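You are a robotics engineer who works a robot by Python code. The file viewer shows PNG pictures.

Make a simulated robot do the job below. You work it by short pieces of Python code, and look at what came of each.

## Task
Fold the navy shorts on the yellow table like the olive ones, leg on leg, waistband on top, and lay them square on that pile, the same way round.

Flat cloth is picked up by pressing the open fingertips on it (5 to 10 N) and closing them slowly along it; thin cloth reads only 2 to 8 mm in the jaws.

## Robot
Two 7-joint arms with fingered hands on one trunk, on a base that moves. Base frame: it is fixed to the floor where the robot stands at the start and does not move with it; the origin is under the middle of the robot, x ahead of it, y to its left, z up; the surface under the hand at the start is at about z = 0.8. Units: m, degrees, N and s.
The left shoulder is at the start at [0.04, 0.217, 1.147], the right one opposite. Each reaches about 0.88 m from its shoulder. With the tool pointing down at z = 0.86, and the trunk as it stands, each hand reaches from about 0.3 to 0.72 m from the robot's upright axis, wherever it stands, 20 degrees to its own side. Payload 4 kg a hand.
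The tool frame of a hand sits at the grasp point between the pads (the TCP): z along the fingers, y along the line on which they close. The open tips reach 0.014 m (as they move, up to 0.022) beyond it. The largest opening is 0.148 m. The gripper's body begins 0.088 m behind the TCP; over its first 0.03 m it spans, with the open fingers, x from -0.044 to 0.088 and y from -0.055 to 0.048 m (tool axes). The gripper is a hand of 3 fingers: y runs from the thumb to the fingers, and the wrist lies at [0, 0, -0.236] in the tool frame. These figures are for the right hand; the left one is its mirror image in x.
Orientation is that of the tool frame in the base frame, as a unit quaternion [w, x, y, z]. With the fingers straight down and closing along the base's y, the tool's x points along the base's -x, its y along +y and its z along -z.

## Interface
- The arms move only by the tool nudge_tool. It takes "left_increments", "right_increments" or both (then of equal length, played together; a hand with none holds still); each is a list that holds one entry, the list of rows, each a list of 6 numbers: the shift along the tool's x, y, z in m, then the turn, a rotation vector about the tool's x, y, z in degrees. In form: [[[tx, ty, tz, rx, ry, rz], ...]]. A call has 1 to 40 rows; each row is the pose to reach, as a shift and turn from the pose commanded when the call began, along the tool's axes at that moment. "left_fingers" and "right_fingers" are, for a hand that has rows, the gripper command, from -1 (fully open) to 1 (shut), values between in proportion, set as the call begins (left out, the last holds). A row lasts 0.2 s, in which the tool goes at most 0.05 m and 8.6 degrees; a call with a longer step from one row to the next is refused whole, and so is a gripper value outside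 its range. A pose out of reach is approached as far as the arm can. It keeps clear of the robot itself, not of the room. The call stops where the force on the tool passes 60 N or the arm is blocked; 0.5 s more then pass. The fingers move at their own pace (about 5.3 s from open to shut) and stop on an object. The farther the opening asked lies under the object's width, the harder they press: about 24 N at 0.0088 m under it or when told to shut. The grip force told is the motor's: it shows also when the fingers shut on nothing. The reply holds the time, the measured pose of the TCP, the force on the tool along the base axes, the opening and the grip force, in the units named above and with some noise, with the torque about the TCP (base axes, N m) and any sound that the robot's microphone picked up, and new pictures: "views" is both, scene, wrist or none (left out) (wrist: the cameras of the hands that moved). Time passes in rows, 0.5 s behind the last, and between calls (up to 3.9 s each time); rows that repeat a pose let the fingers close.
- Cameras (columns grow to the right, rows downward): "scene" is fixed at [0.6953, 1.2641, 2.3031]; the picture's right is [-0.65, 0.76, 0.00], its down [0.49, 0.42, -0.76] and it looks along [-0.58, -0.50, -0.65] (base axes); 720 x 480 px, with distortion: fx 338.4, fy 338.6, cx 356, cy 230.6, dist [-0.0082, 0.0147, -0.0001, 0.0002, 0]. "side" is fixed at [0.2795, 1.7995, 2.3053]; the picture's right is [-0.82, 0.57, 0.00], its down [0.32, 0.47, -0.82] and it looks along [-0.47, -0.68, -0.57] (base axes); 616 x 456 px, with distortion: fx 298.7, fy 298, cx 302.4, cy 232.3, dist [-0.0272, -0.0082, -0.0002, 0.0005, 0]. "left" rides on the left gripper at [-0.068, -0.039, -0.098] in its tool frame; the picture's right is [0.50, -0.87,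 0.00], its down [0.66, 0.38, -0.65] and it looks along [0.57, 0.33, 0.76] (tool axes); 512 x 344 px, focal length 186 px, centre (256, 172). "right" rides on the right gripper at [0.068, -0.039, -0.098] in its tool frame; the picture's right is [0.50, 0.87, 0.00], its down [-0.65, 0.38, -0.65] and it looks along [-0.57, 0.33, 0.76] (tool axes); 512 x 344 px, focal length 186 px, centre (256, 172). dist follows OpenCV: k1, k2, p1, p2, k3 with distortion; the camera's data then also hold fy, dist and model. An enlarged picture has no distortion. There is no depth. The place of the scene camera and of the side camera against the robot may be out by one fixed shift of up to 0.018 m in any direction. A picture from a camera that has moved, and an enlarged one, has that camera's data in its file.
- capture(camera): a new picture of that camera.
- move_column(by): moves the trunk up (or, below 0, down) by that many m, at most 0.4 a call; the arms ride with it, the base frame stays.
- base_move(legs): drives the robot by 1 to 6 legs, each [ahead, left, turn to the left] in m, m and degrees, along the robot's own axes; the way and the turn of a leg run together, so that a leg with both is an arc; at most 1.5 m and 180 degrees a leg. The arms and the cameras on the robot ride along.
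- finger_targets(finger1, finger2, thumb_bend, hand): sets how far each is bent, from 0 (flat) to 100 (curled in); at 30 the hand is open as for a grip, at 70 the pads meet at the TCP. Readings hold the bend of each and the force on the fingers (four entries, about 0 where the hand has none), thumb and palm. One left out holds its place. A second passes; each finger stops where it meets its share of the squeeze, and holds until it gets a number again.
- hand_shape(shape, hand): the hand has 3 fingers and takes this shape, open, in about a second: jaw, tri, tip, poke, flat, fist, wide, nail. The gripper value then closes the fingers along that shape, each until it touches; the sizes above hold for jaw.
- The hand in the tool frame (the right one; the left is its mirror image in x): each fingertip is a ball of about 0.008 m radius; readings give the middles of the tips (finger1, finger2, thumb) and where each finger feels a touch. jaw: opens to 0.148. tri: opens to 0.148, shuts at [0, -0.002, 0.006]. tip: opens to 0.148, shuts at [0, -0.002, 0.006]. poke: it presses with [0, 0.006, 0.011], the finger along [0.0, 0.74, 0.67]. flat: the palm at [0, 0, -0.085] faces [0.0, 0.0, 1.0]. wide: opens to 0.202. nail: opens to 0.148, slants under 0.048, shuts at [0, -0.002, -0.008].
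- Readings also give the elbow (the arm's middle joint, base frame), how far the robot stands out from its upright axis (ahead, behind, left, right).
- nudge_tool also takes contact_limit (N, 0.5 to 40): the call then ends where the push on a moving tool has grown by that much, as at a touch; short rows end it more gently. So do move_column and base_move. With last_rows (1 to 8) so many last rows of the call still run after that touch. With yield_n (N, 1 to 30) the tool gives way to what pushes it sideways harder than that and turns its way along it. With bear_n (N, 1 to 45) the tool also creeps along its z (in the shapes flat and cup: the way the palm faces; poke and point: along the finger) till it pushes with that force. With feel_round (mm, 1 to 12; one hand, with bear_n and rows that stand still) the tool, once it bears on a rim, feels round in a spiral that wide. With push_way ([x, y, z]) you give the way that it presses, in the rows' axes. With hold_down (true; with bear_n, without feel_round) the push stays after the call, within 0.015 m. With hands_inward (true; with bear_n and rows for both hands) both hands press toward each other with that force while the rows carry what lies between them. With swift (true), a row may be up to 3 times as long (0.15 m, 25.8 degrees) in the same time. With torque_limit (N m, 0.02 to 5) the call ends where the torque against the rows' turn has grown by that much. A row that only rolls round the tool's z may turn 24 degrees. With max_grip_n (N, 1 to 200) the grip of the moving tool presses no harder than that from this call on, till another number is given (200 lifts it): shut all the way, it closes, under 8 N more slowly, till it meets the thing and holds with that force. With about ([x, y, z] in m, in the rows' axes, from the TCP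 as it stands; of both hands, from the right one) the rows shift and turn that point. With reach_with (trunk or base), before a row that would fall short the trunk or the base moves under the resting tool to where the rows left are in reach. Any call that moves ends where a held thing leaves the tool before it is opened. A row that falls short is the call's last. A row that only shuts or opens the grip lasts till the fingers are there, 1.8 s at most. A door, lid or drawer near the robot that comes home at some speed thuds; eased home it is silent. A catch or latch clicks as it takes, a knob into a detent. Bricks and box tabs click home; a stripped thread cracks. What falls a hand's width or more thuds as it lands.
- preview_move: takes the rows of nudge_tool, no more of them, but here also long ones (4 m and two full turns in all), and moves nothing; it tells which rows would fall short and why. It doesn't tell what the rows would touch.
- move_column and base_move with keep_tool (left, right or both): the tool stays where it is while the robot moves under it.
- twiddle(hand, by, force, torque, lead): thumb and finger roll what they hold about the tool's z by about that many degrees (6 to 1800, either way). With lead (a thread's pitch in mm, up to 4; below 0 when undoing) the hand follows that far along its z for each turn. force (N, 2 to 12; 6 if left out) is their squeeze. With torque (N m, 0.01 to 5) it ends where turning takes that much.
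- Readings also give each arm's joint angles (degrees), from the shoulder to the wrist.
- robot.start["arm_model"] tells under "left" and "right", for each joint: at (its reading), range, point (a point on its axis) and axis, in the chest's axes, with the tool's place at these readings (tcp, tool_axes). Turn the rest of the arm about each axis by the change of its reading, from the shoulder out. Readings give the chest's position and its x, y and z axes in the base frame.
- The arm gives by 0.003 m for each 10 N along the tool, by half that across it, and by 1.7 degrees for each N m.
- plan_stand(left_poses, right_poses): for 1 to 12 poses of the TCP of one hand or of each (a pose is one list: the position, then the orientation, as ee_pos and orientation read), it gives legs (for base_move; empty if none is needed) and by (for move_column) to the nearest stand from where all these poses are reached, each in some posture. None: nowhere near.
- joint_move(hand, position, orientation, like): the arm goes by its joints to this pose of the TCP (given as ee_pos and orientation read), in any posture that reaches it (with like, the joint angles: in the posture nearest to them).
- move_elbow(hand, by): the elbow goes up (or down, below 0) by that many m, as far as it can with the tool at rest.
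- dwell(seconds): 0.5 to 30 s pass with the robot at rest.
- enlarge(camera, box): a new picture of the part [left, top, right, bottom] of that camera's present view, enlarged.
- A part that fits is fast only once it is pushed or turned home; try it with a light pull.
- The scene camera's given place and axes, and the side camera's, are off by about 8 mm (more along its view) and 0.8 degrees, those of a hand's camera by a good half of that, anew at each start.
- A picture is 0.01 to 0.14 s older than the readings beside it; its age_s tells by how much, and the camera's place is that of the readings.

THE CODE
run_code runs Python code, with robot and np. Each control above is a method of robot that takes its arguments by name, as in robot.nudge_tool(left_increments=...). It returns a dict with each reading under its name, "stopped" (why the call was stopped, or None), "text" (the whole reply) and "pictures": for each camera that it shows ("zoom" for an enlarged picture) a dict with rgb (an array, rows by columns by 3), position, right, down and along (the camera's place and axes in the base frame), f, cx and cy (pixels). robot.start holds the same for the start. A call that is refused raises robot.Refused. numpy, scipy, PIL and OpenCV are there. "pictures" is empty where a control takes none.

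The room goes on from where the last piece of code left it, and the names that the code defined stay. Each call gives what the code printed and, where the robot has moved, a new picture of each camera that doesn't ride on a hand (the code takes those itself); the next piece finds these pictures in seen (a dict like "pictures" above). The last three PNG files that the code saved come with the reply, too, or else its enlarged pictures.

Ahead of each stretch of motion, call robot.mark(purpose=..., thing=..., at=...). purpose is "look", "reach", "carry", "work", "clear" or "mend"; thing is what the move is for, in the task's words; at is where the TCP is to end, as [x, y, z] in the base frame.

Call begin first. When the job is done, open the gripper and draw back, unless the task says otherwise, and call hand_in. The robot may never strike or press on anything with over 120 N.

Request:
begin()

```text
The code runs in /workdir/runs/start0.
t: 0.0
left_ee_pos: [0.3848, 0.2386, 1.0642]
left_orientation: [0.002, 0.001, 1.0, -0.001]
left_ft_force: [0.0, 0.0, 0.0]
left_wrist_torque: [0.0, 0.0, 0.0]
left_opening: 0.148
left_gripper_force: 0.1
left_shape: jaw
left_bend: [30.0, 30.0, 30.0]
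left_finger forces: [0.0, 0.0, 0.1, 0.1, 0.0, 0.0]
left_fingertips: [[-0.0711, 0.0405, 0.0066], [0.0711, 0.0411, 0.0059], [-0.0006, -0.0815, 0.006]]
left_joint angles: [106.6, 51.9, -79.2, 121.8, -116.5, 131.2, -64.4]
left_elbow: [0.277, 0.486, 1.223]
right_ee_pos: [0.4411, -0.0998, 1.0976]
right_orientation: [-0.002, 0.001, 1.0, 0.0]
right_ft_force: [0.0, 0.0, 0.0]
right_wrist_torque: [0.0, 0.0, 0.0]
right_opening: 0.148
right_gripper_force: 0.1
right_shape: jaw
right_bend: [30.0, 30.0, 30.0]
right_finger forces: [0.0, 0.0, 0.1, 0.0, 0.1, 0.0]
right_fingertips: [[0.0719, 0.041, 0.0055], [-0.071, 0.041, 0.0062], [-0.0003, -0.0825, 0.0069]]
right_joint angles: [110.3, 27.6, -82.5, 102.7, -113.8, 127.5, 123.2]
right_elbow: [0.355, -0.359, 1.268]
trunk travel left (down, up): [-0.317, 0.188]
robot x, y, heading: [0.0018, -0.0048, 0.1]
stands out: [0.52, 0.28, 0.56, 0.42]
chest position: [0.0049, 0.0008, 1.1462]
chest axes: [[1.0, 0.0, -0.0043], [0.0, 1.0, -0.0007], [0.0043, 0.0007, 1.0]]
at 0 s; pictures: scene, side
```

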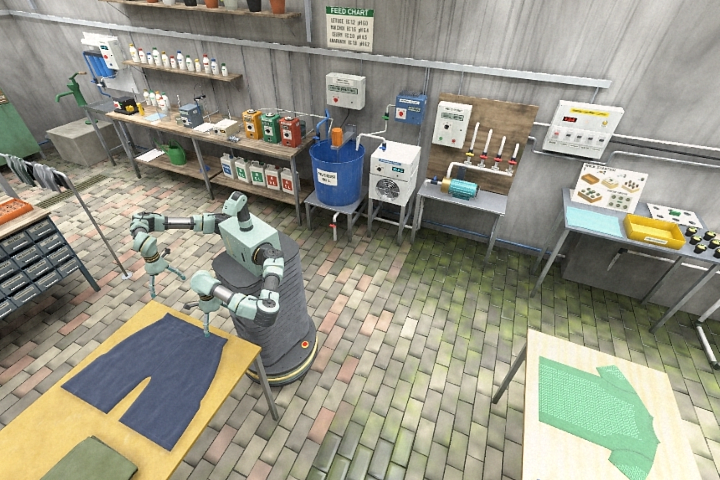

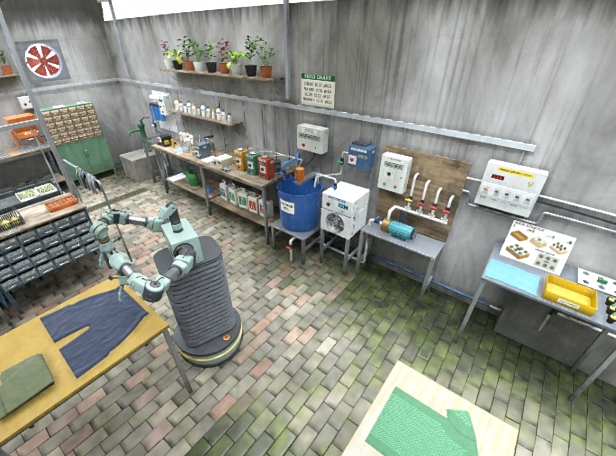

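```python
print(robot.start.keys())
for k,v in robot.start['pictures'].items():
    print(k,{a:b for a,b in v.items() if a!='rgb'})
from PIL import Image
def save(p,name,s=1):
    im=Image.fromarray(np.array(p['rgb']).astype(np.uint8))
    if s!=1: im=im.resize((int(im.width*s),int(im.height*s)),Image.LANCZOS)
    im.save(name)
z1=robot.enlarge(camera='scene',box=[0,280,300,480])['pictures']['zoom']; save(z1,'z1.png')
z2=robot.enlarge(camera='side',box=[0,260,220,456])['pictures']['zoom']; save(z2,'z2.png')
print({a:b for a,b in z1.items() if a!='rgb'}, z1['rgb'].shape)
L=robot.capture(camera='left')['pictures']['left'];R=robot.capture(camera='right')['pictures']['right']
Image.fromarray(np.vstack([L['rgb'],R['rgb']]).astype(np.uint8)).resize((1024,1376),Image.LANCZOS).save('h.png')
print({a:b for a,b in L.items() if a!='rgb'})
print({a:b for a,b in R.items() if a!='rgb'})
```

```text
dict_keys(['stopped', 'text', 't', 'left_ee_pos', 'left_orientation', 'left_ft_force', 'left_wrist_torque', 'left_opening', 'left_gripper_force', 'left_shape', 'left_bend', 'left_finger forces', 'left_fingertips', 'left_joint angles', 'left_elbow', 'right_ee_pos', 'right_orientation', 'right_ft_force', 'right_wrist_torque', 'right_opening', 'right_gripper_force', 'right_shape', 'right_bend', 'right_finger forces', 'right_fingertips', 'right_joint angles', 'right_elbow', 'trunk travel left (down, up)', 'robot x, y, heading', 'stands out', 'chest position', 'chest axes', 'pictures', 'arm_model'])
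scene {'position': array([0.6953, 1.2641, 2.3031]), 'right': array([-0.6542,  0.7563,  0.    ]), 'down': array([ 0.4904,  0.4242, -0.7613]), 'along': array([-0.5758, -0.498 , -0.6484]), 'f': 338.4, 'cx': 356.0, 'cy': 230.6, 'fy': 338.6, 'dist': array([-0.0082,  0.0147, -0.0001,  0.0002,  0.    ]), 'model': 'radial', 'age_s': 0.044}
right {'position': array([ 0.373 , -0.1396,  1.1958]), 'right': array([-0.4985,  0.8669,  0.0013]), 'down': array([0.658 , 0.3773, 0.6517]), 'along': array([ 0.5644,  0.3258, -0.7585]), 'f': 186.3, 'cx': 256.0, 'cy': 172.0, 'age_s': 0.038}
left {'position': array([0.4515, 0.1997, 1.1626]), 'right': array([-5.024e-01, -8.646e-01, -6.000e-04]), 'down': array([-0.6566,  0.3811,  0.6509]), 'along': array([-0.5625,  0.3274, -0.7592]), 'f': 186.3, 'cx': 256.0, 'cy': 172.0, 'age_s': 0.042}
side {'position': array([0.2795, 1.7995, 2.3053]), 'right': array([-0.8236,  0.5672,  0.    ]), 'down': array([ 0.3224,  0.4682, -0.8227]), 'along': array([-0.4666, -0.6776, -0.5685]), 'f': 298.7, 'cx': 302.4, 'cy': 232.3, 'fy': 298.0, 'dist': array([-0.0272, -0.0082, -0.0002,  0.0005,  0.    ]), 'model': 'radial', 'age_s': 0.026}
{'position': array([0.6953, 1.2641, 2.3031]), 'right': array([-0.6542,  0.7563,  0.    ]), 'down': array([ 0.4904,  0.4242, -0.7613]), 'along': array([-0.5758, -0.498 , -0.6484]), 'f': 814.5, 'cx': 852.3, 'cy': -118.0, 'age_s': 0.044} (482, 720, 3)
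{'position': array([0.4515, 0.1997, 1.1626]), 'right': array([-5.024e-01, -8.646e-01, -6.000e-04]), 'down': array([-0.6566,  0.3811,  0.6509]), 'along': array([-0.5625,  0.3274, -0.7592]), 'f': 186.3, 'cx': 256.0, 'cy': 172.0, 'age_s': 0.042}
{'position': array([ 0.373 , -0.1396,  1.1958]), 'right': array([-0.4985,  0.8669,  0.0013]), 'down': array([0.658 , 0.3773, 0.6517]), 'along': array([ 0.5644,  0.3258, -0.7585]), 'f': 186.3, 'cx': 256.0, 'cy': 172.0, 'age_s': 0.038}
at 0 s; pictures: z1.png, z2.png, h.png
```

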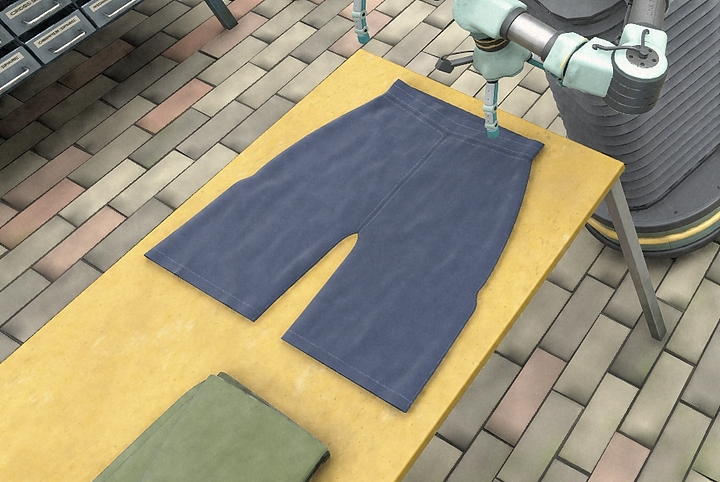

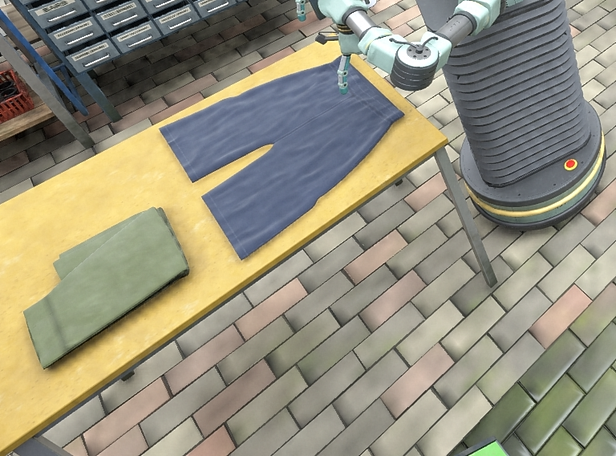

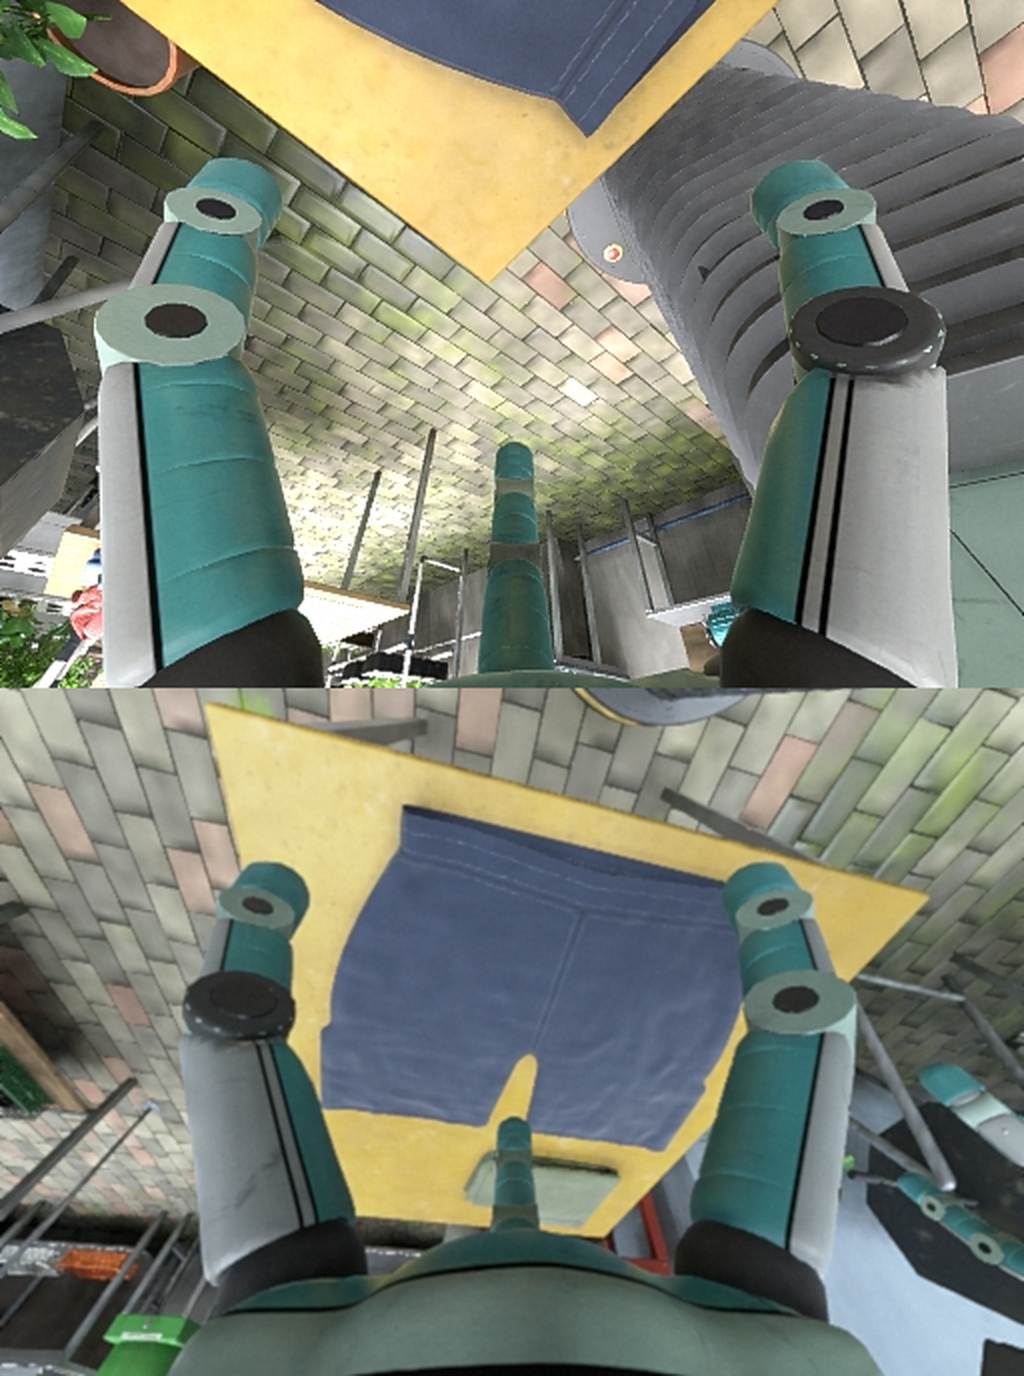

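```python
z3=robot.enlarge(camera='side',box=[0,345,75,425])['pictures']['zoom']; save(z3,'z3.png',1.6)
z4=robot.enlarge(camera='scene',box=[30,420,150,480])['pictures']['zoom']; save(z4,'z4.png',1.6)
z5=robot.enlarge(camera='right',box=[220,220,320,285])['pictures']['zoom']; save(z5,'z5.png',1.6)
print(z3['rgb'].shape,z4['rgb'].shape,z5['rgb'].shape)
```

```text
(456, 616, 3) (482, 720, 3) (344, 512, 3)
at 0 s; pictures: z3.png, z4.png, z5.png
```

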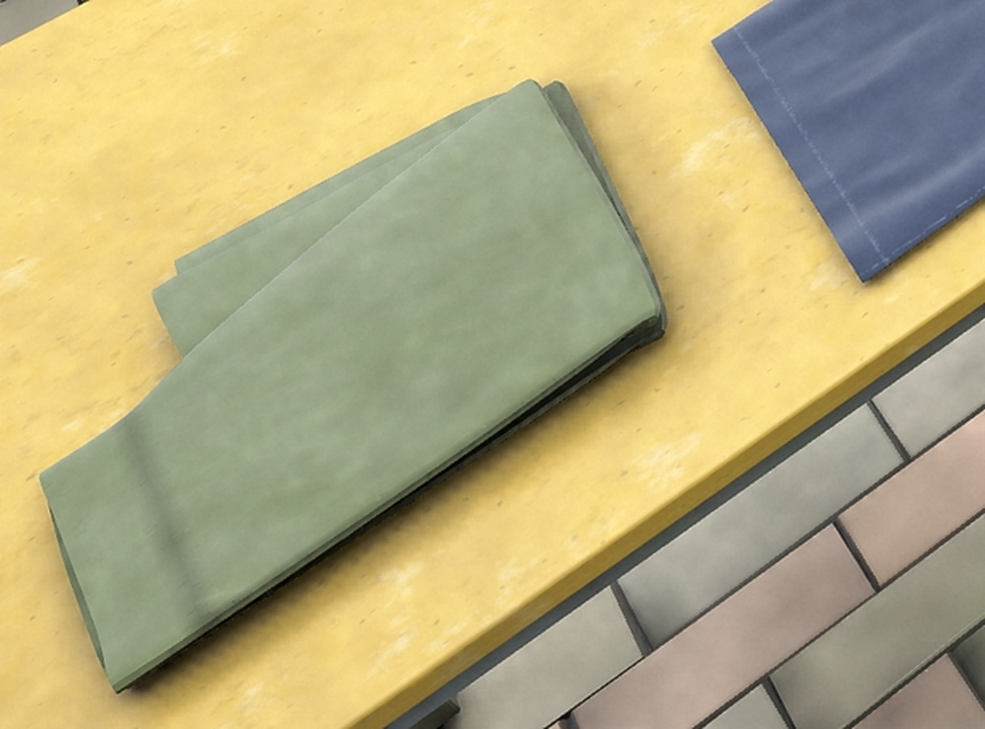

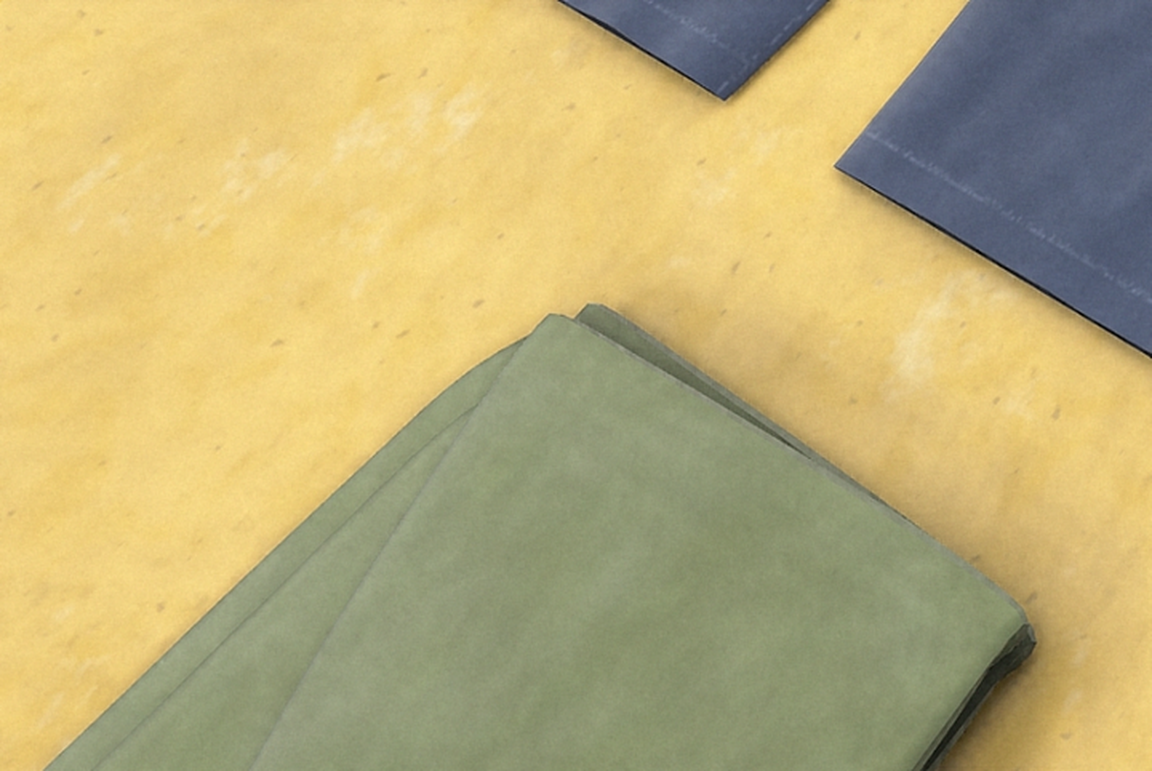

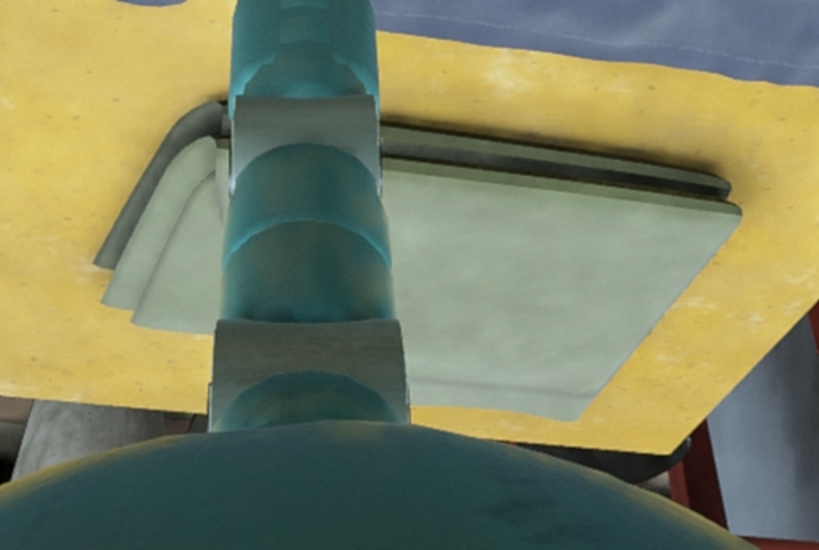

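```python
import cv2
from scipy.spatial.transform import Rotation as Rot
def ray(p,u,v):
    fx=p['f'];fy=p.get('fy',fx)
    if 'dist' in p:
        K=np.array([[fx,0,p['cx']],[0,fy,p['cy']],[0,0,1.]])
        x,y=cv2.undistortPoints(np.array([[[u,v]]],float),K,np.array(p['dist'],float))[0,0]
    else: x,y=(u-p['cx'])/fx,(v-p['cy'])/fy
    d=np.array(p['right'])*x+np.array(p['down'])*y+np.array(p['along'])
    return np.array(p['position']),d/np.linalg.norm(d)
def onz(p,u,v,z):
    o,d=ray(p,u,v); return o+d*(z-o[2])/d[2]
def proj(p,P):
    P=np.array(P,float);q=P-np.array(p['position'])
    Z=q@np.array(p['along']);x=q@np.array(p['right'])/Z;y=q@np.array(p['down'])/Z
    if 'dist' in p:
        k1,k2,p1,p2,k3=p['dist'];r2=x*x+y*y;s=1+k1*r2+k2*r2**2+k3*r2**3
        x,y=x*s+2*p1*x*y+p2*(r2+2*x*x),y*s+p1*(r2+2*y*y)+2*p2*x*y
    u=x*p['f']+p['cx'];v=y*p.get('fy',p['f'])+p['cy']
    u=np.where(Z>0.01,u,-1e4)
    return np.stack([u,v],-1)
def tri(obs):
    A=np.zeros((3,3));b=np.zeros(3);rs=[]
    for p,u,v in obs:
        o,d=ray(p,u,v);M=np.eye(3)-np.outer(d,d);A+=M;b+=M@o;rs.append((o,M))
    X=np.linalg.solve(A,b);return X,[round(float(np.linalg.norm(M@(X-o))),4) for o,M in rs]
def ortho(p,z,x0,x1,y0,y1,s=1000,grid=0.1):
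    # image: up=+x, left=+y
    xs=x1-(np.arange(int((x1-x0)*s))+.5)/s; ys=y1-(np.arange(int((y1-y0)*s))+.5)/s
    X,Y=np.meshgrid(xs,ys,indexing='ij');P=np.stack([X,Y,np.full_like(X,z)],-1)
    uv=proj(p,P).astype(np.float32)
    im=cv2.remap(np.array(p['rgb']).astype(np.uint8),uv[...,0],uv[...,1],cv2.INTER_CUBIC).copy()
    if grid:
        ov=im.copy()
        for x in np.arange(np.ceil(x0/grid)*grid,x1,grid):
            r=int((x1-x)*s);cv2.line(ov,(0,r),(im.shape[1],r),(255,0,0),1);cv2.putText(im,'%.2f'%x,(2,r-2),0,0.45,(255,0,0),1);cv2.putText(ov,'%.2f'%x,(2,r-2),0,0.45,(255,0,0),1)
        for y in np.arange(np.ceil(y0/grid)*grid,y1,grid):
            c=int((y1-y)*s);cv2.line(ov,(c,0),(c,im.shape[0]),(255,0,0),1);cv2.putText(im,'%.2f'%y,(c+2,12),0,0.45,(255,0,0),1);cv2.putText(ov,'%.2f'%y,(c+2,12),0,0.45,(255,0,0),1)
        im=cv2.addWeighted(im,0.65,ov,0.35,0)
    return im
# corners
obs={'tableL':[(z1,624,165),(z2,448,141),(L,489/2,283/2),(R,929/2,(896-688)/2)],
'tableR':[(z1,361,47),(R,206/2,(702-688)/2)],
'waistL':[(z1,544,144),(z2,405,115),(L,589/2,136/2)],
'waistR':[(z1,398,79),(R,403/2,(806-688)/2)],
'hemLo':[(z1,406,412),(z2,241,260),(R,666/2,(1150-688)/2)],
'hemLi':[(z1,281,337),(z2,202,196)],
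'hemRi':[(z1,253,321),(z2,193,182),(R,488/2,(1127-688)/2)],
'hemRo':[(z1,145,255),(z2,160,129)],
'crotch':[(z1,357,233),(z2,274,144),(R,531/2,(1054-688)/2)]}
for k,o in obs.items():
    X,e=tri(o);print(k,X.round(3),e,[onz(*q,0.8).round(3)[:2] for q in o])
```

```text
tableL [0.291 0.337 0.783] [0.0358, 0.017, 0.0231, 0.0147] [array([0.33 , 0.338]), array([0.292, 0.377]), array([0.274, 0.333]), array([0.28 , 0.321])]
tableR [ 0.523 -0.398  0.746] [0.0212, 0.0212] [array([ 0.542, -0.362]), array([ 0.489, -0.353])]
waistL [0.378 0.177 0.788] [0.03, 0.0118, 0.0261] [array([0.409, 0.174]), array([0.374, 0.206]), array([0.355, 0.179])]
waistR [ 0.506 -0.206  0.789] [0.0249, 0.0249] [array([ 0.529, -0.211]), array([ 0.48 , -0.193])]
hemLo [0.806 0.441 0.795] [0.0267, 0.0073, 0.0198] [array([0.829, 0.428]), array([0.798, 0.452]), array([0.78 , 0.437])]
hemLi [0.929 0.059 0.675] [0.0056, 0.0056] [array([0.915, 0.156]), array([0.876, 0.188])]
hemRi [0.915 0.105 0.79 ] [0.0272, 0.013, 0.0157] [array([0.936, 0.092]), array([0.896, 0.123]), array([0.884, 0.105])]
hemRo [ 1.05  -0.33   0.654] [0.0061, 0.0061] [array([ 1.022, -0.184]), array([ 0.979, -0.148])]
crotch [0.723 0.078 0.783] [0.0289, 0.0113, 0.0183] [array([0.747, 0.071]), array([0.706, 0.104]), array([0.691, 0.076])]
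at 0 s; pictures: none, as the robot has not moved
```

```python
zs=robot.enlarge(camera='side',box=[0,255,200,456])['pictures']['zoom']
ims=[ortho(p,0.8,0.2,1.9,-0.45,0.75,s=450) for p in (z1,zs,R)]
Image.fromarray(np.hstack(ims)).save('o.png')
print(robot.start['arm_model'])
```

```text
{'left': {'at': [106.56, 51.92, -79.24, 121.84, -116.45, 131.22, -64.39], 'range': [[-66.0, 170.0], [-23.0, 147.0], [-147.0, 147.0], [2.0, 144.0], [-164.0, 164.0], [-164.0, 164.0], [-172.0, 172.0]], 'point': [[0.0351, 0.1456, 0.0011], [0.0351, 0.2158, 0.0011], [0.0997, 0.302, 0.0207], [0.2713, 0.485, 0.0785], [0.3214, 0.4128, 0.1114], [0.3727, 0.2371, 0.1581], [0.3734, 0.2371, 0.1031]], 'axis': [[0.0, -1.0, -0.0007], [-0.2891, -0.0007, 0.9573], [-0.5904, -0.787, -0.1788], [0.4247, -0.1146, -0.898], [-0.2715, 0.9302, -0.2471], [0.3699, 0.7799, 0.505], [-0.0124, -0.0002, 0.9999]], 'slides': [False, False, False, False, False, False, False], 'tcp': [0.3756, 0.2372, -0.0776], 'tool_axes': [[-0.9999, 0.0025, -0.0124], [0.0025, 1.0, 0.0003], [0.0124, 0.0002, -0.9999]]}, 'right': {'at': [110.28, 27.59, -82.53, 102.66, -113.77, 127.47, 123.25], 'range': [[-66.0, 170.0], [-23.0, 147.0], [-147.0, 147.0], [2.0, 144.0], [-164.0, 164.0], [-164.0, 164.0], [-172.0, 172.0]], 'point': [[0.0351, -0.1472, 0.0009], [0.0351, -0.2174, 0.0008], [0.126, -0.2681, 0.0348], [0.3498, -0.3601, 0.1227], [0.3938, -0.2827, 0.1522], [0.4303, -0.1016, 0.1916], [0.4306, -0.1015, 0.1366]], 'axis': [[0.0, -1.0, -0.0007], [0.3506, 0.0006, -0.9365], [0.8301, -0.4633, 0.3104], [-0.404, -0.1158, 0.9074], [0.1932, 0.9588, 0.2084], [-0.4709, 0.7256, -0.5017], [0.0055, 0.0014, -1.0]], 'slides': [False, False, False, False, False, False, False], 'tcp': [0.4316, -0.1013, -0.0441], 'tool_axes': [[-1.0, 0.0016, -0.0055], [0.0016, 1.0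, 0.0014], [0.0055, 0.0014, -1.0]]}}
at 0 s; pictures: o.png
```

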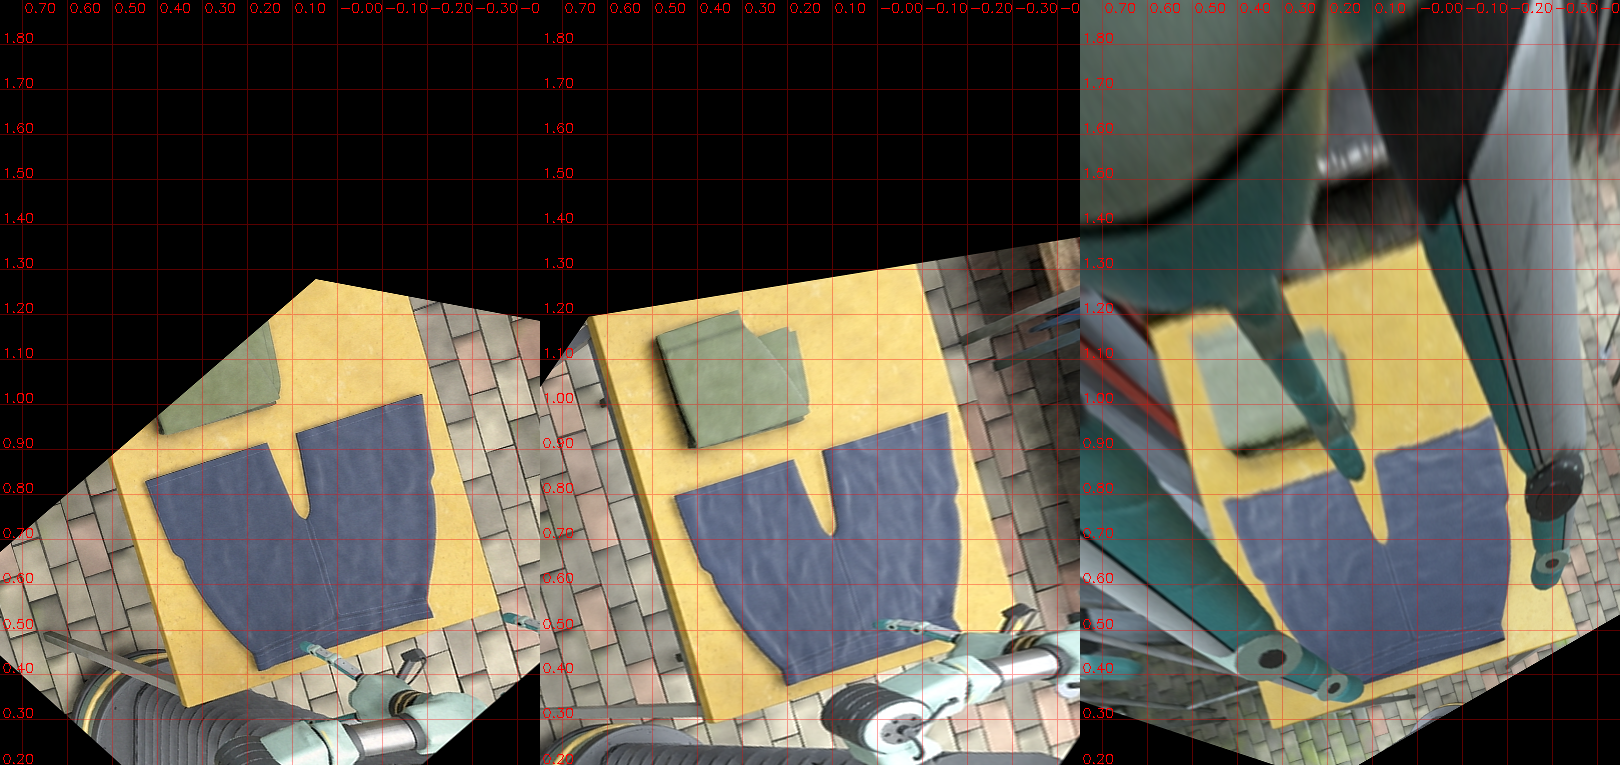

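```python
S0=robot.start['pictures']['scene'];D0=robot.start['pictures']['side']
ims=[ortho(p,0.0,-1.0,2.2,-1.6,2.0,s=220,grid=0.4) for p in (S0,D0)]
Image.fromarray(np.hstack(ims)).save('o.png')
ims=[ortho(p,0.0,-1.0,2.2,-1.6,2.0,s=220,grid=0.4) for p in (L,R)]
Image.fromarray(np.hstack(ims)).save('o2.png')
za=robot.enlarge(camera='right',box=[180,40,400,150])['pictures']['zoom']
zb=robot.enlarge(camera='left',box=[240,0,360,80])['pictures']['zoom']
Image.fromarray(np.vstack([za['rgb'],zb['rgb']]).astype(np.uint8)).resize((1024,1376),Image.LANCZOS).save('h.png')
```

```text
at 0 s; pictures: o.png, o2.png, h.png
```

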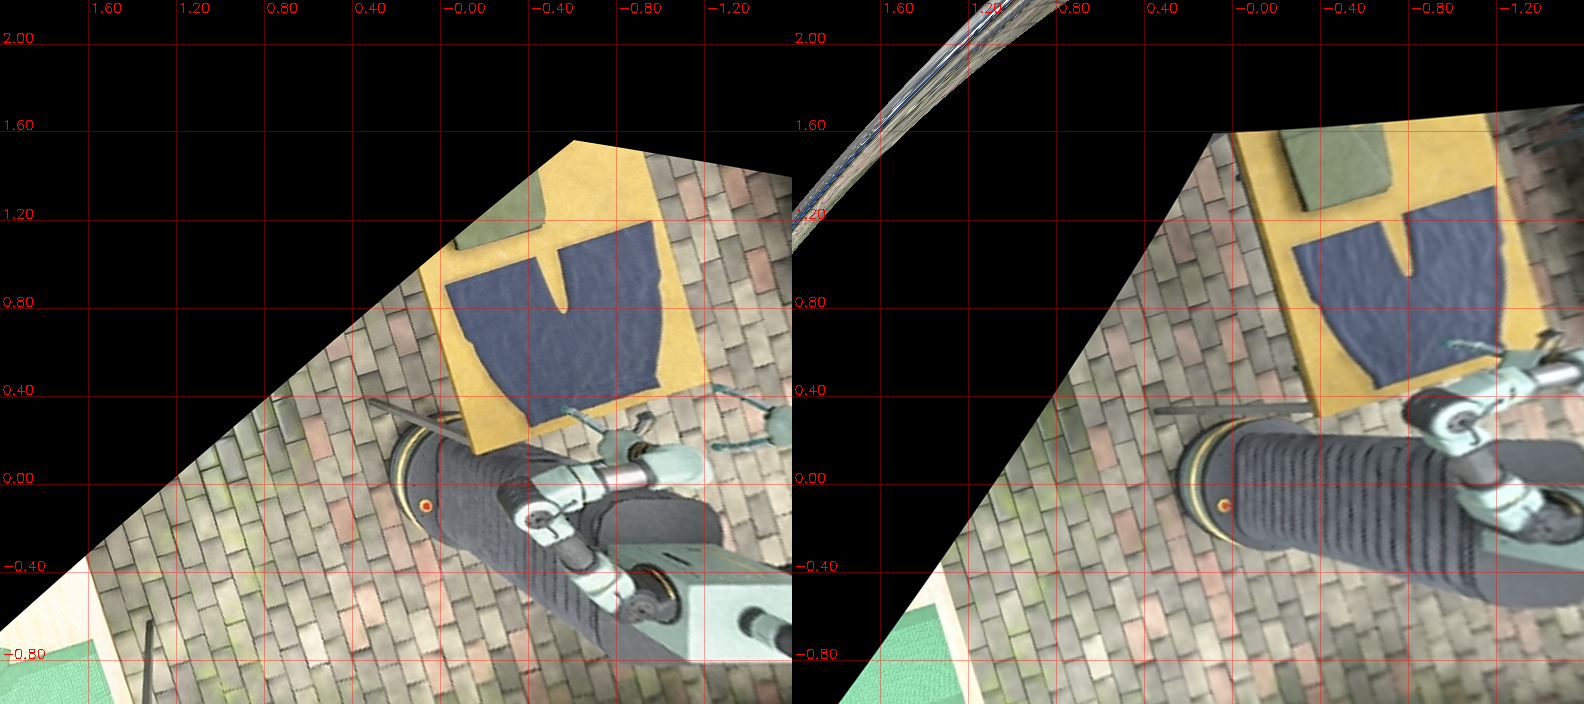

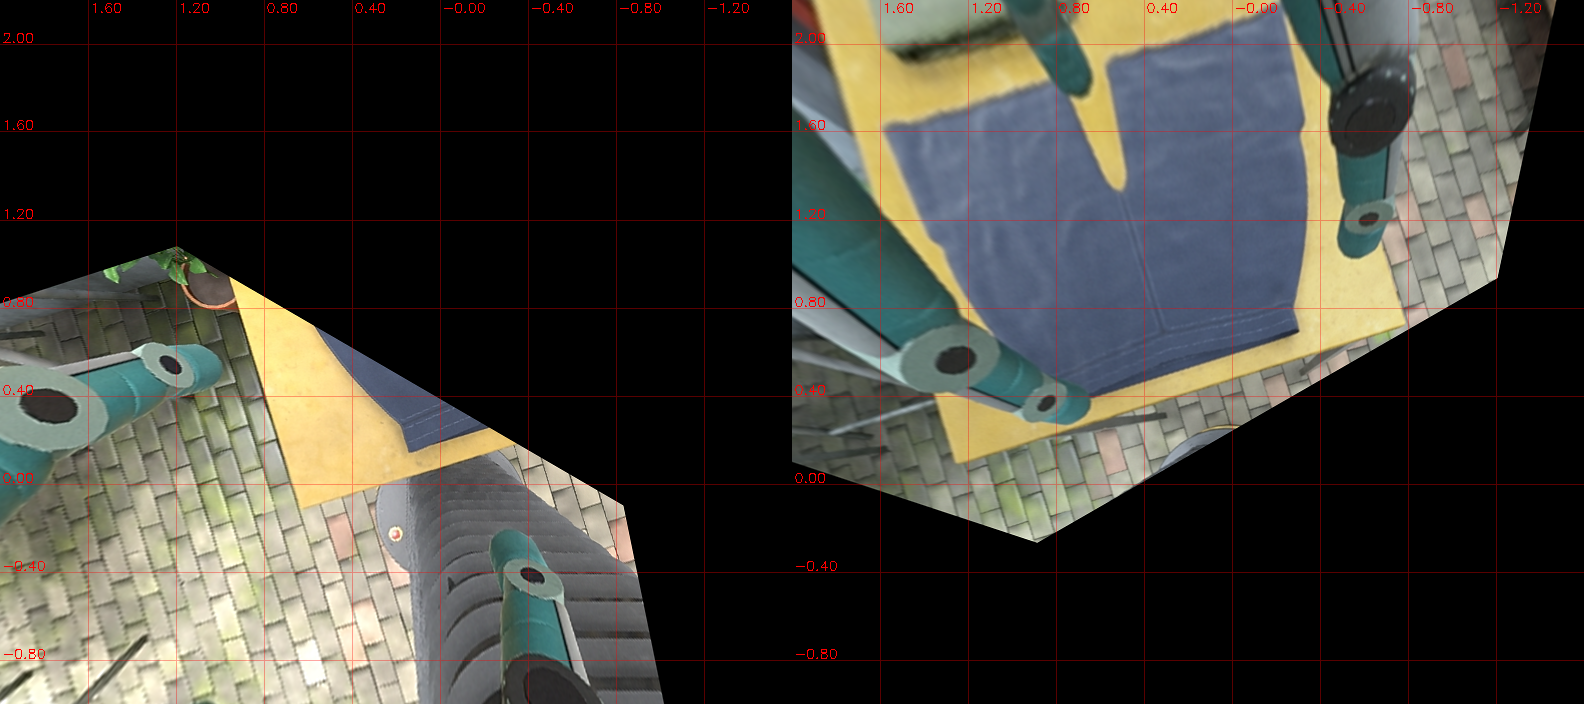

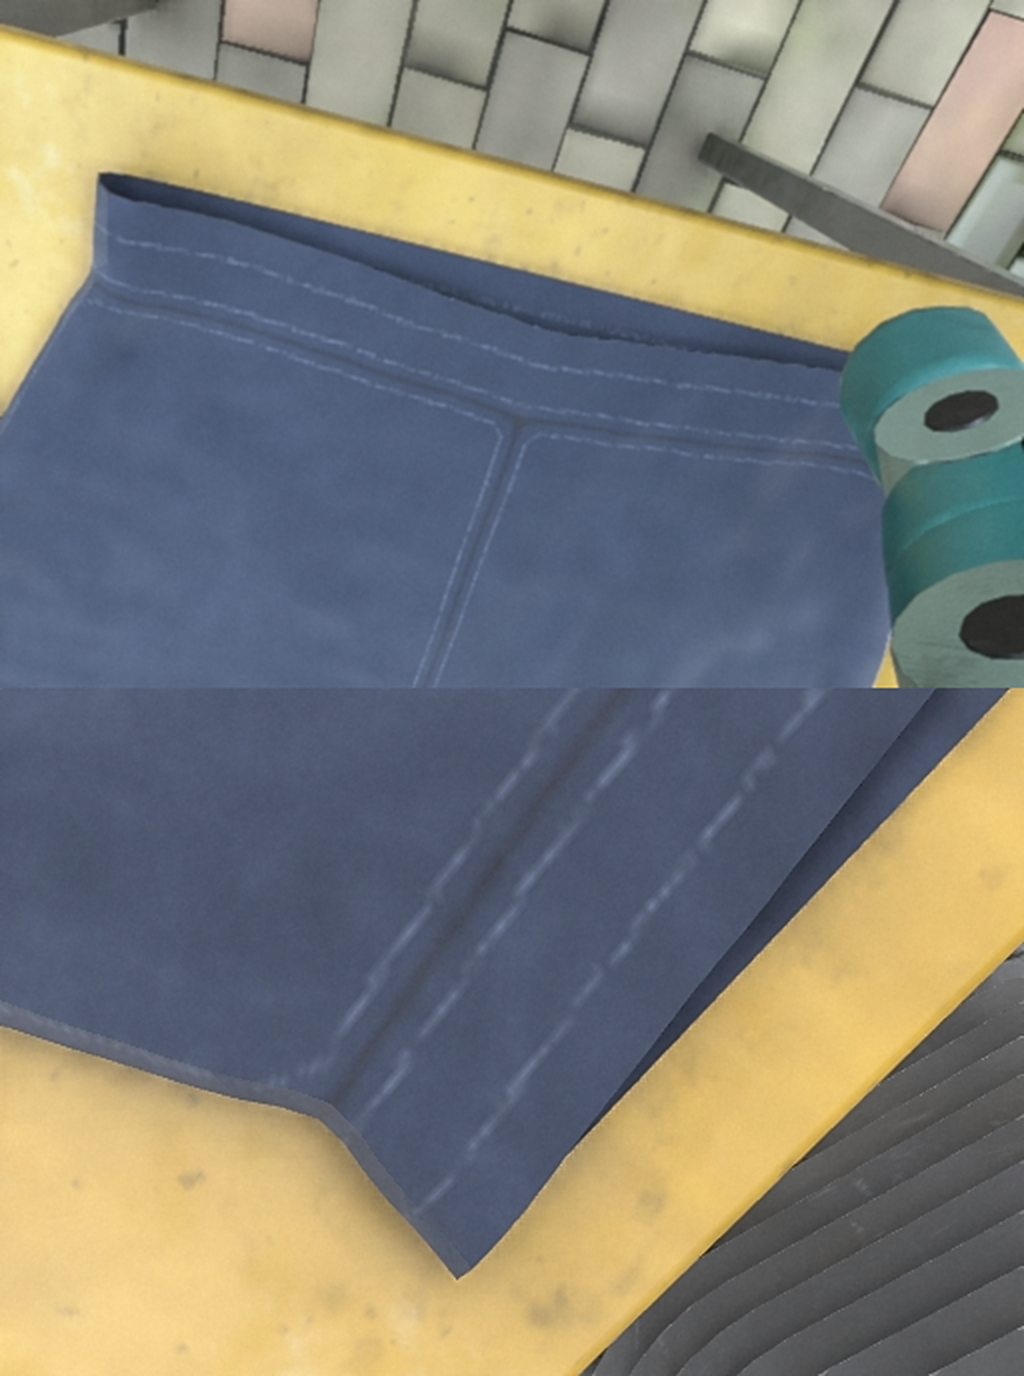

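```python
za=robot.enlarge(camera='left',box=[0,0,200,134])['pictures']['zoom']
zb=robot.enlarge(camera='left',box=[0,120,260,294])['pictures']['zoom']
Image.fromarray(np.vstack([za['rgb'],zb['rgb']]).astype(np.uint8)[::-1,::-1]).resize((1024,1376),Image.LANCZOS).save('h.png')
zc=robot.enlarge(camera='right',box=[292,160,512,308])['pictures']['zoom']
zd=robot.enlarge(camera='right',box=[0,170,260,344])['pictures']['zoom']
Image.fromarray(np.vstack([zc['rgb'],zd['rgb']]).astype(np.uint8)[::-1,::-1]).resize((1024,1376),Image.LANCZOS).save('h2.png')
ze=robot.enlarge(camera='side',box=[0,150,260,342])['pictures']['zoom'];save(ze,'z3.png',1.6)
```

```text
at 0 s; pictures: h.png, h2.png, z3.png
```

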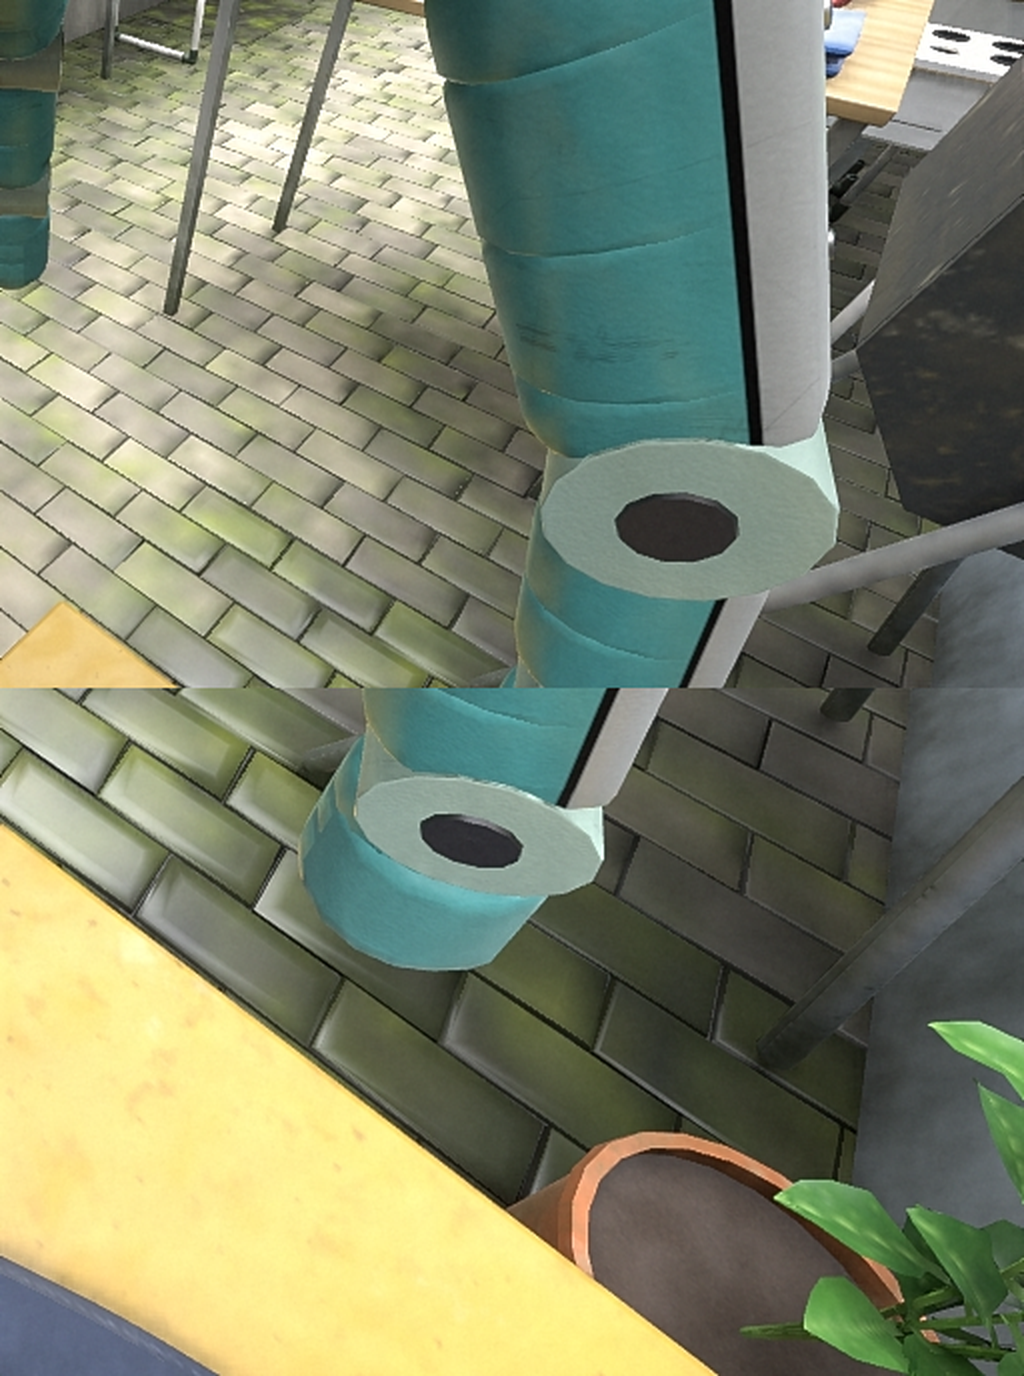

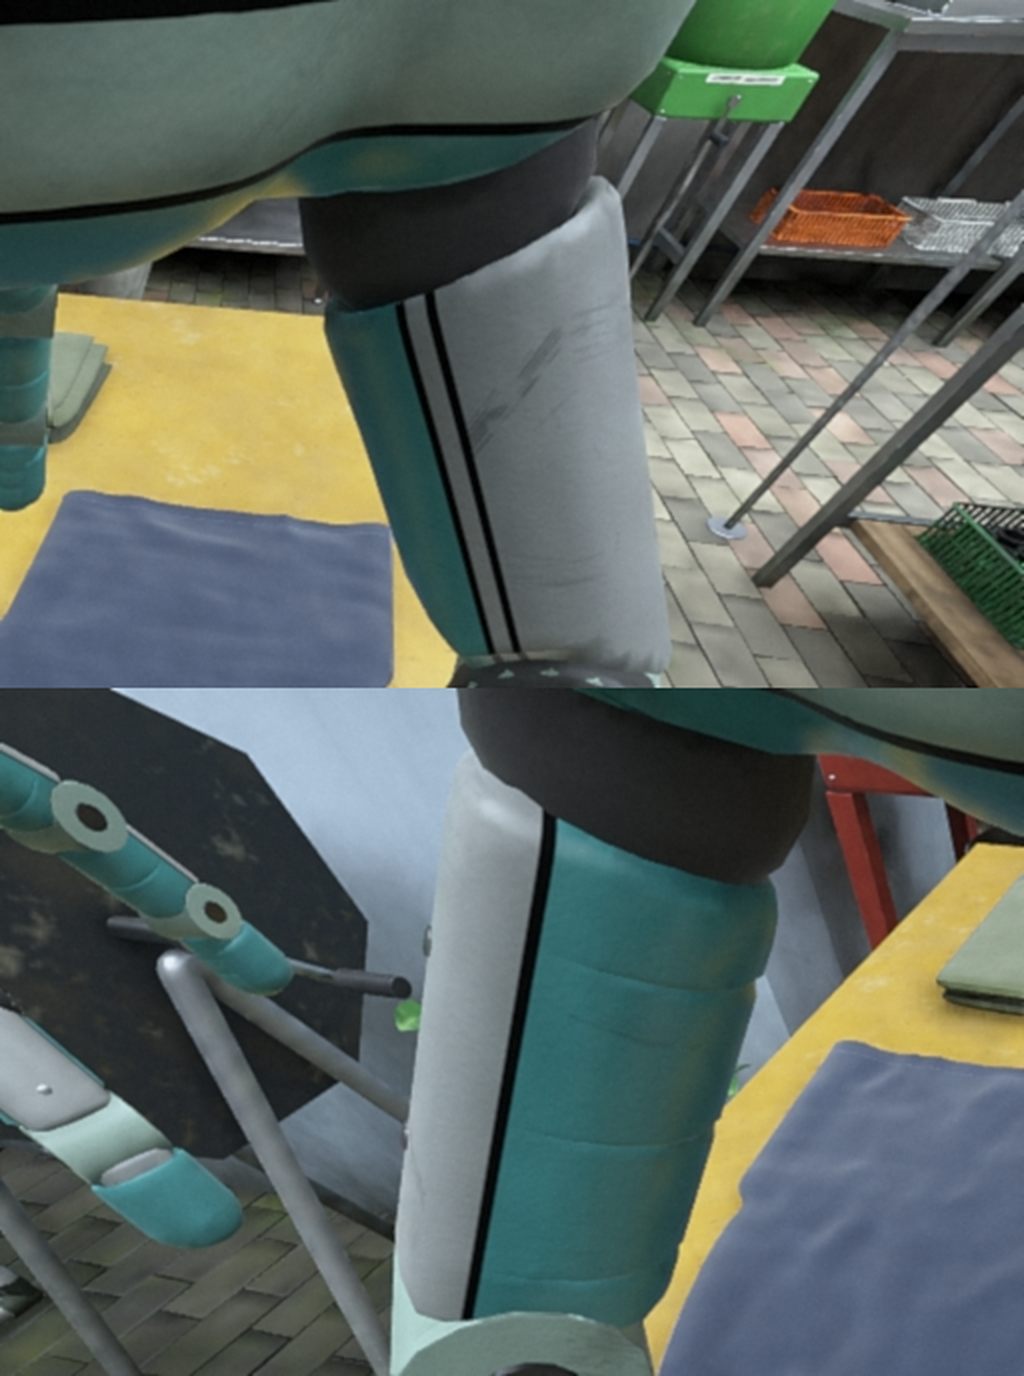

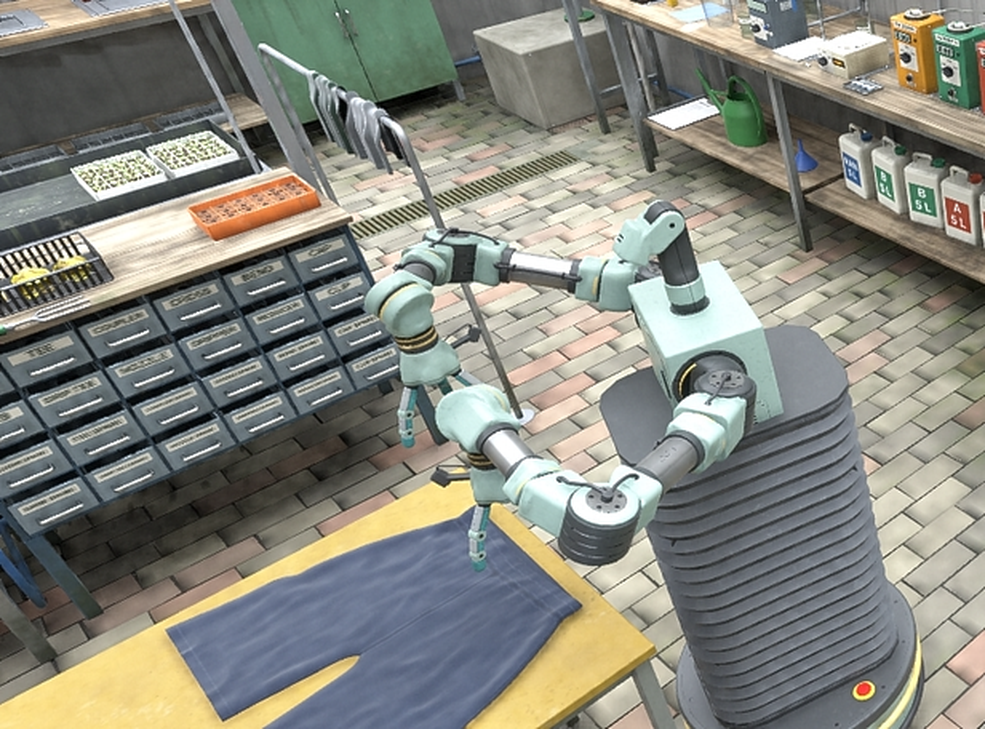

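```python
def flipxy(x,y,top): # coordinates in the flipped 1024x1376 montage -> zoom pixel
    return (1023-x)/2,((687 if top else 1375)-y)/2
for nm,(x,y) in dict(leg1=(775,1058),leg2=(835,712),leg3=(320,765)).items(): print(nm,onz(za,*flipxy(x,y,0),0).round(2))
for z in (0.15,0.25,0.35,0.45):
    print('pot rim',z,[onz(za,*flipxy(x,y,0),z).round(2)[:2] for x,y in ((660,1135),(575,1200),(580,1260),(790,1195),(900,1295))])
for z in (0.4,0.6,0.8):
    print('leaves',z,[onz(za,*flipxy(x,y,0),z).round(2)[:2] for x,y in ((745,1330),(780,1195),(935,1025))])
for nm,(x,y) in dict(l1=(172,312),l2=(280,228),l4=(880,650)).items(): print(nm,onz(zb,*flipxy(x,y,1),0).round(2))
for nm,(x,y) in dict(r1=(765,582),r2=(727,527),r3=(700,322),r4=(652,318),r5=(945,345)).items(): print(nm,onz(zc,*flipxy(x,y,1),0).round(2))
for nm,(x,y) in dict(cab1=(440,440),rack=(522,417),cab2=(92,612),sh=(45,658)).items(): print(nm,onz(ze,x/1.6,y/1.6,0).round(2))
print('tleg',onz(z1,659,337,0),onz(z2,492,284,0), onz(z2,128,376,0), onz(z2,400,182,0))
zf=robot.enlarge(camera='side',box=[0,330,170,456])['pictures']['zoom'];save(zf,'z3.png',1.6)
zg=robot.enlarge(camera='side',box=[150,200,350,400])['pictures']['zoom'];save(zg,'z4.png',1.6)
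```

```text
leg1 [0.84 1.28 0.  ]
leg2 [0.68 1.81 0.  ]
leg3 [0.38 1.15 0.  ]
pot rim 0.15 [array([0.77, 0.99]), array([0.76, 0.88]), array([0.78, 0.84]), array([0.85, 1.04]), array([0.93, 1.04])]
pot rim 0.25 [array([0.74, 0.91]), array([0.73, 0.81]), array([0.75, 0.78]), array([0.81, 0.96]), array([0.88, 0.96])]
pot rim 0.35 [array([0.71, 0.83]), array([0.7 , 0.74]), array([0.72, 0.71]), array([0.77, 0.87]), array([0.83, 0.87])]
pot rim 0.45 [array([0.68, 0.75]), array([0.67, 0.68]), array([0.69, 0.65]), array([0.73, 0.79]), array([0.79, 0.79])]
leaves 0.4 [array([0.77, 0.73]), array([0.75, 0.83]), array([0.76, 1.03])]
leaves 0.6 [array([0.69, 0.59]), array([0.67, 0.66]), array([0.68, 0.81])]
leaves 0.8 [array([0.6 , 0.45]), array([0.59, 0.5 ]), array([0.6, 0.6])]
l1 [-0.7   1.35  0.  ]
l2 [-0.87  1.88  0.  ]
l4 [0.68 1.81 0.  ]
r1 [0.97 1.14 0.  ]
r2 [1.04 1.33 0.  ]
r3 [1.55 2.02 0.  ]
r4 [1.5  2.15 0.  ]
r5 [1.79 1.39 0.  ]
cab1 [ 0.66 -1.63  0.  ]
rack [ 0.42 -1.6   0.  ]
cab2 [ 1.52 -1.37  0.  ]
sh [ 1.61 -1.25  0.  ]
tleg [0.38085002 0.31916445 0.        ] [0.33083034 0.35303376 0.        ] [ 1.38771536 -0.02067272  0.        ] [ 0.51661923 -0.2804133   0.        ]
at 0 s; pictures: z3.png, z4.png
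```

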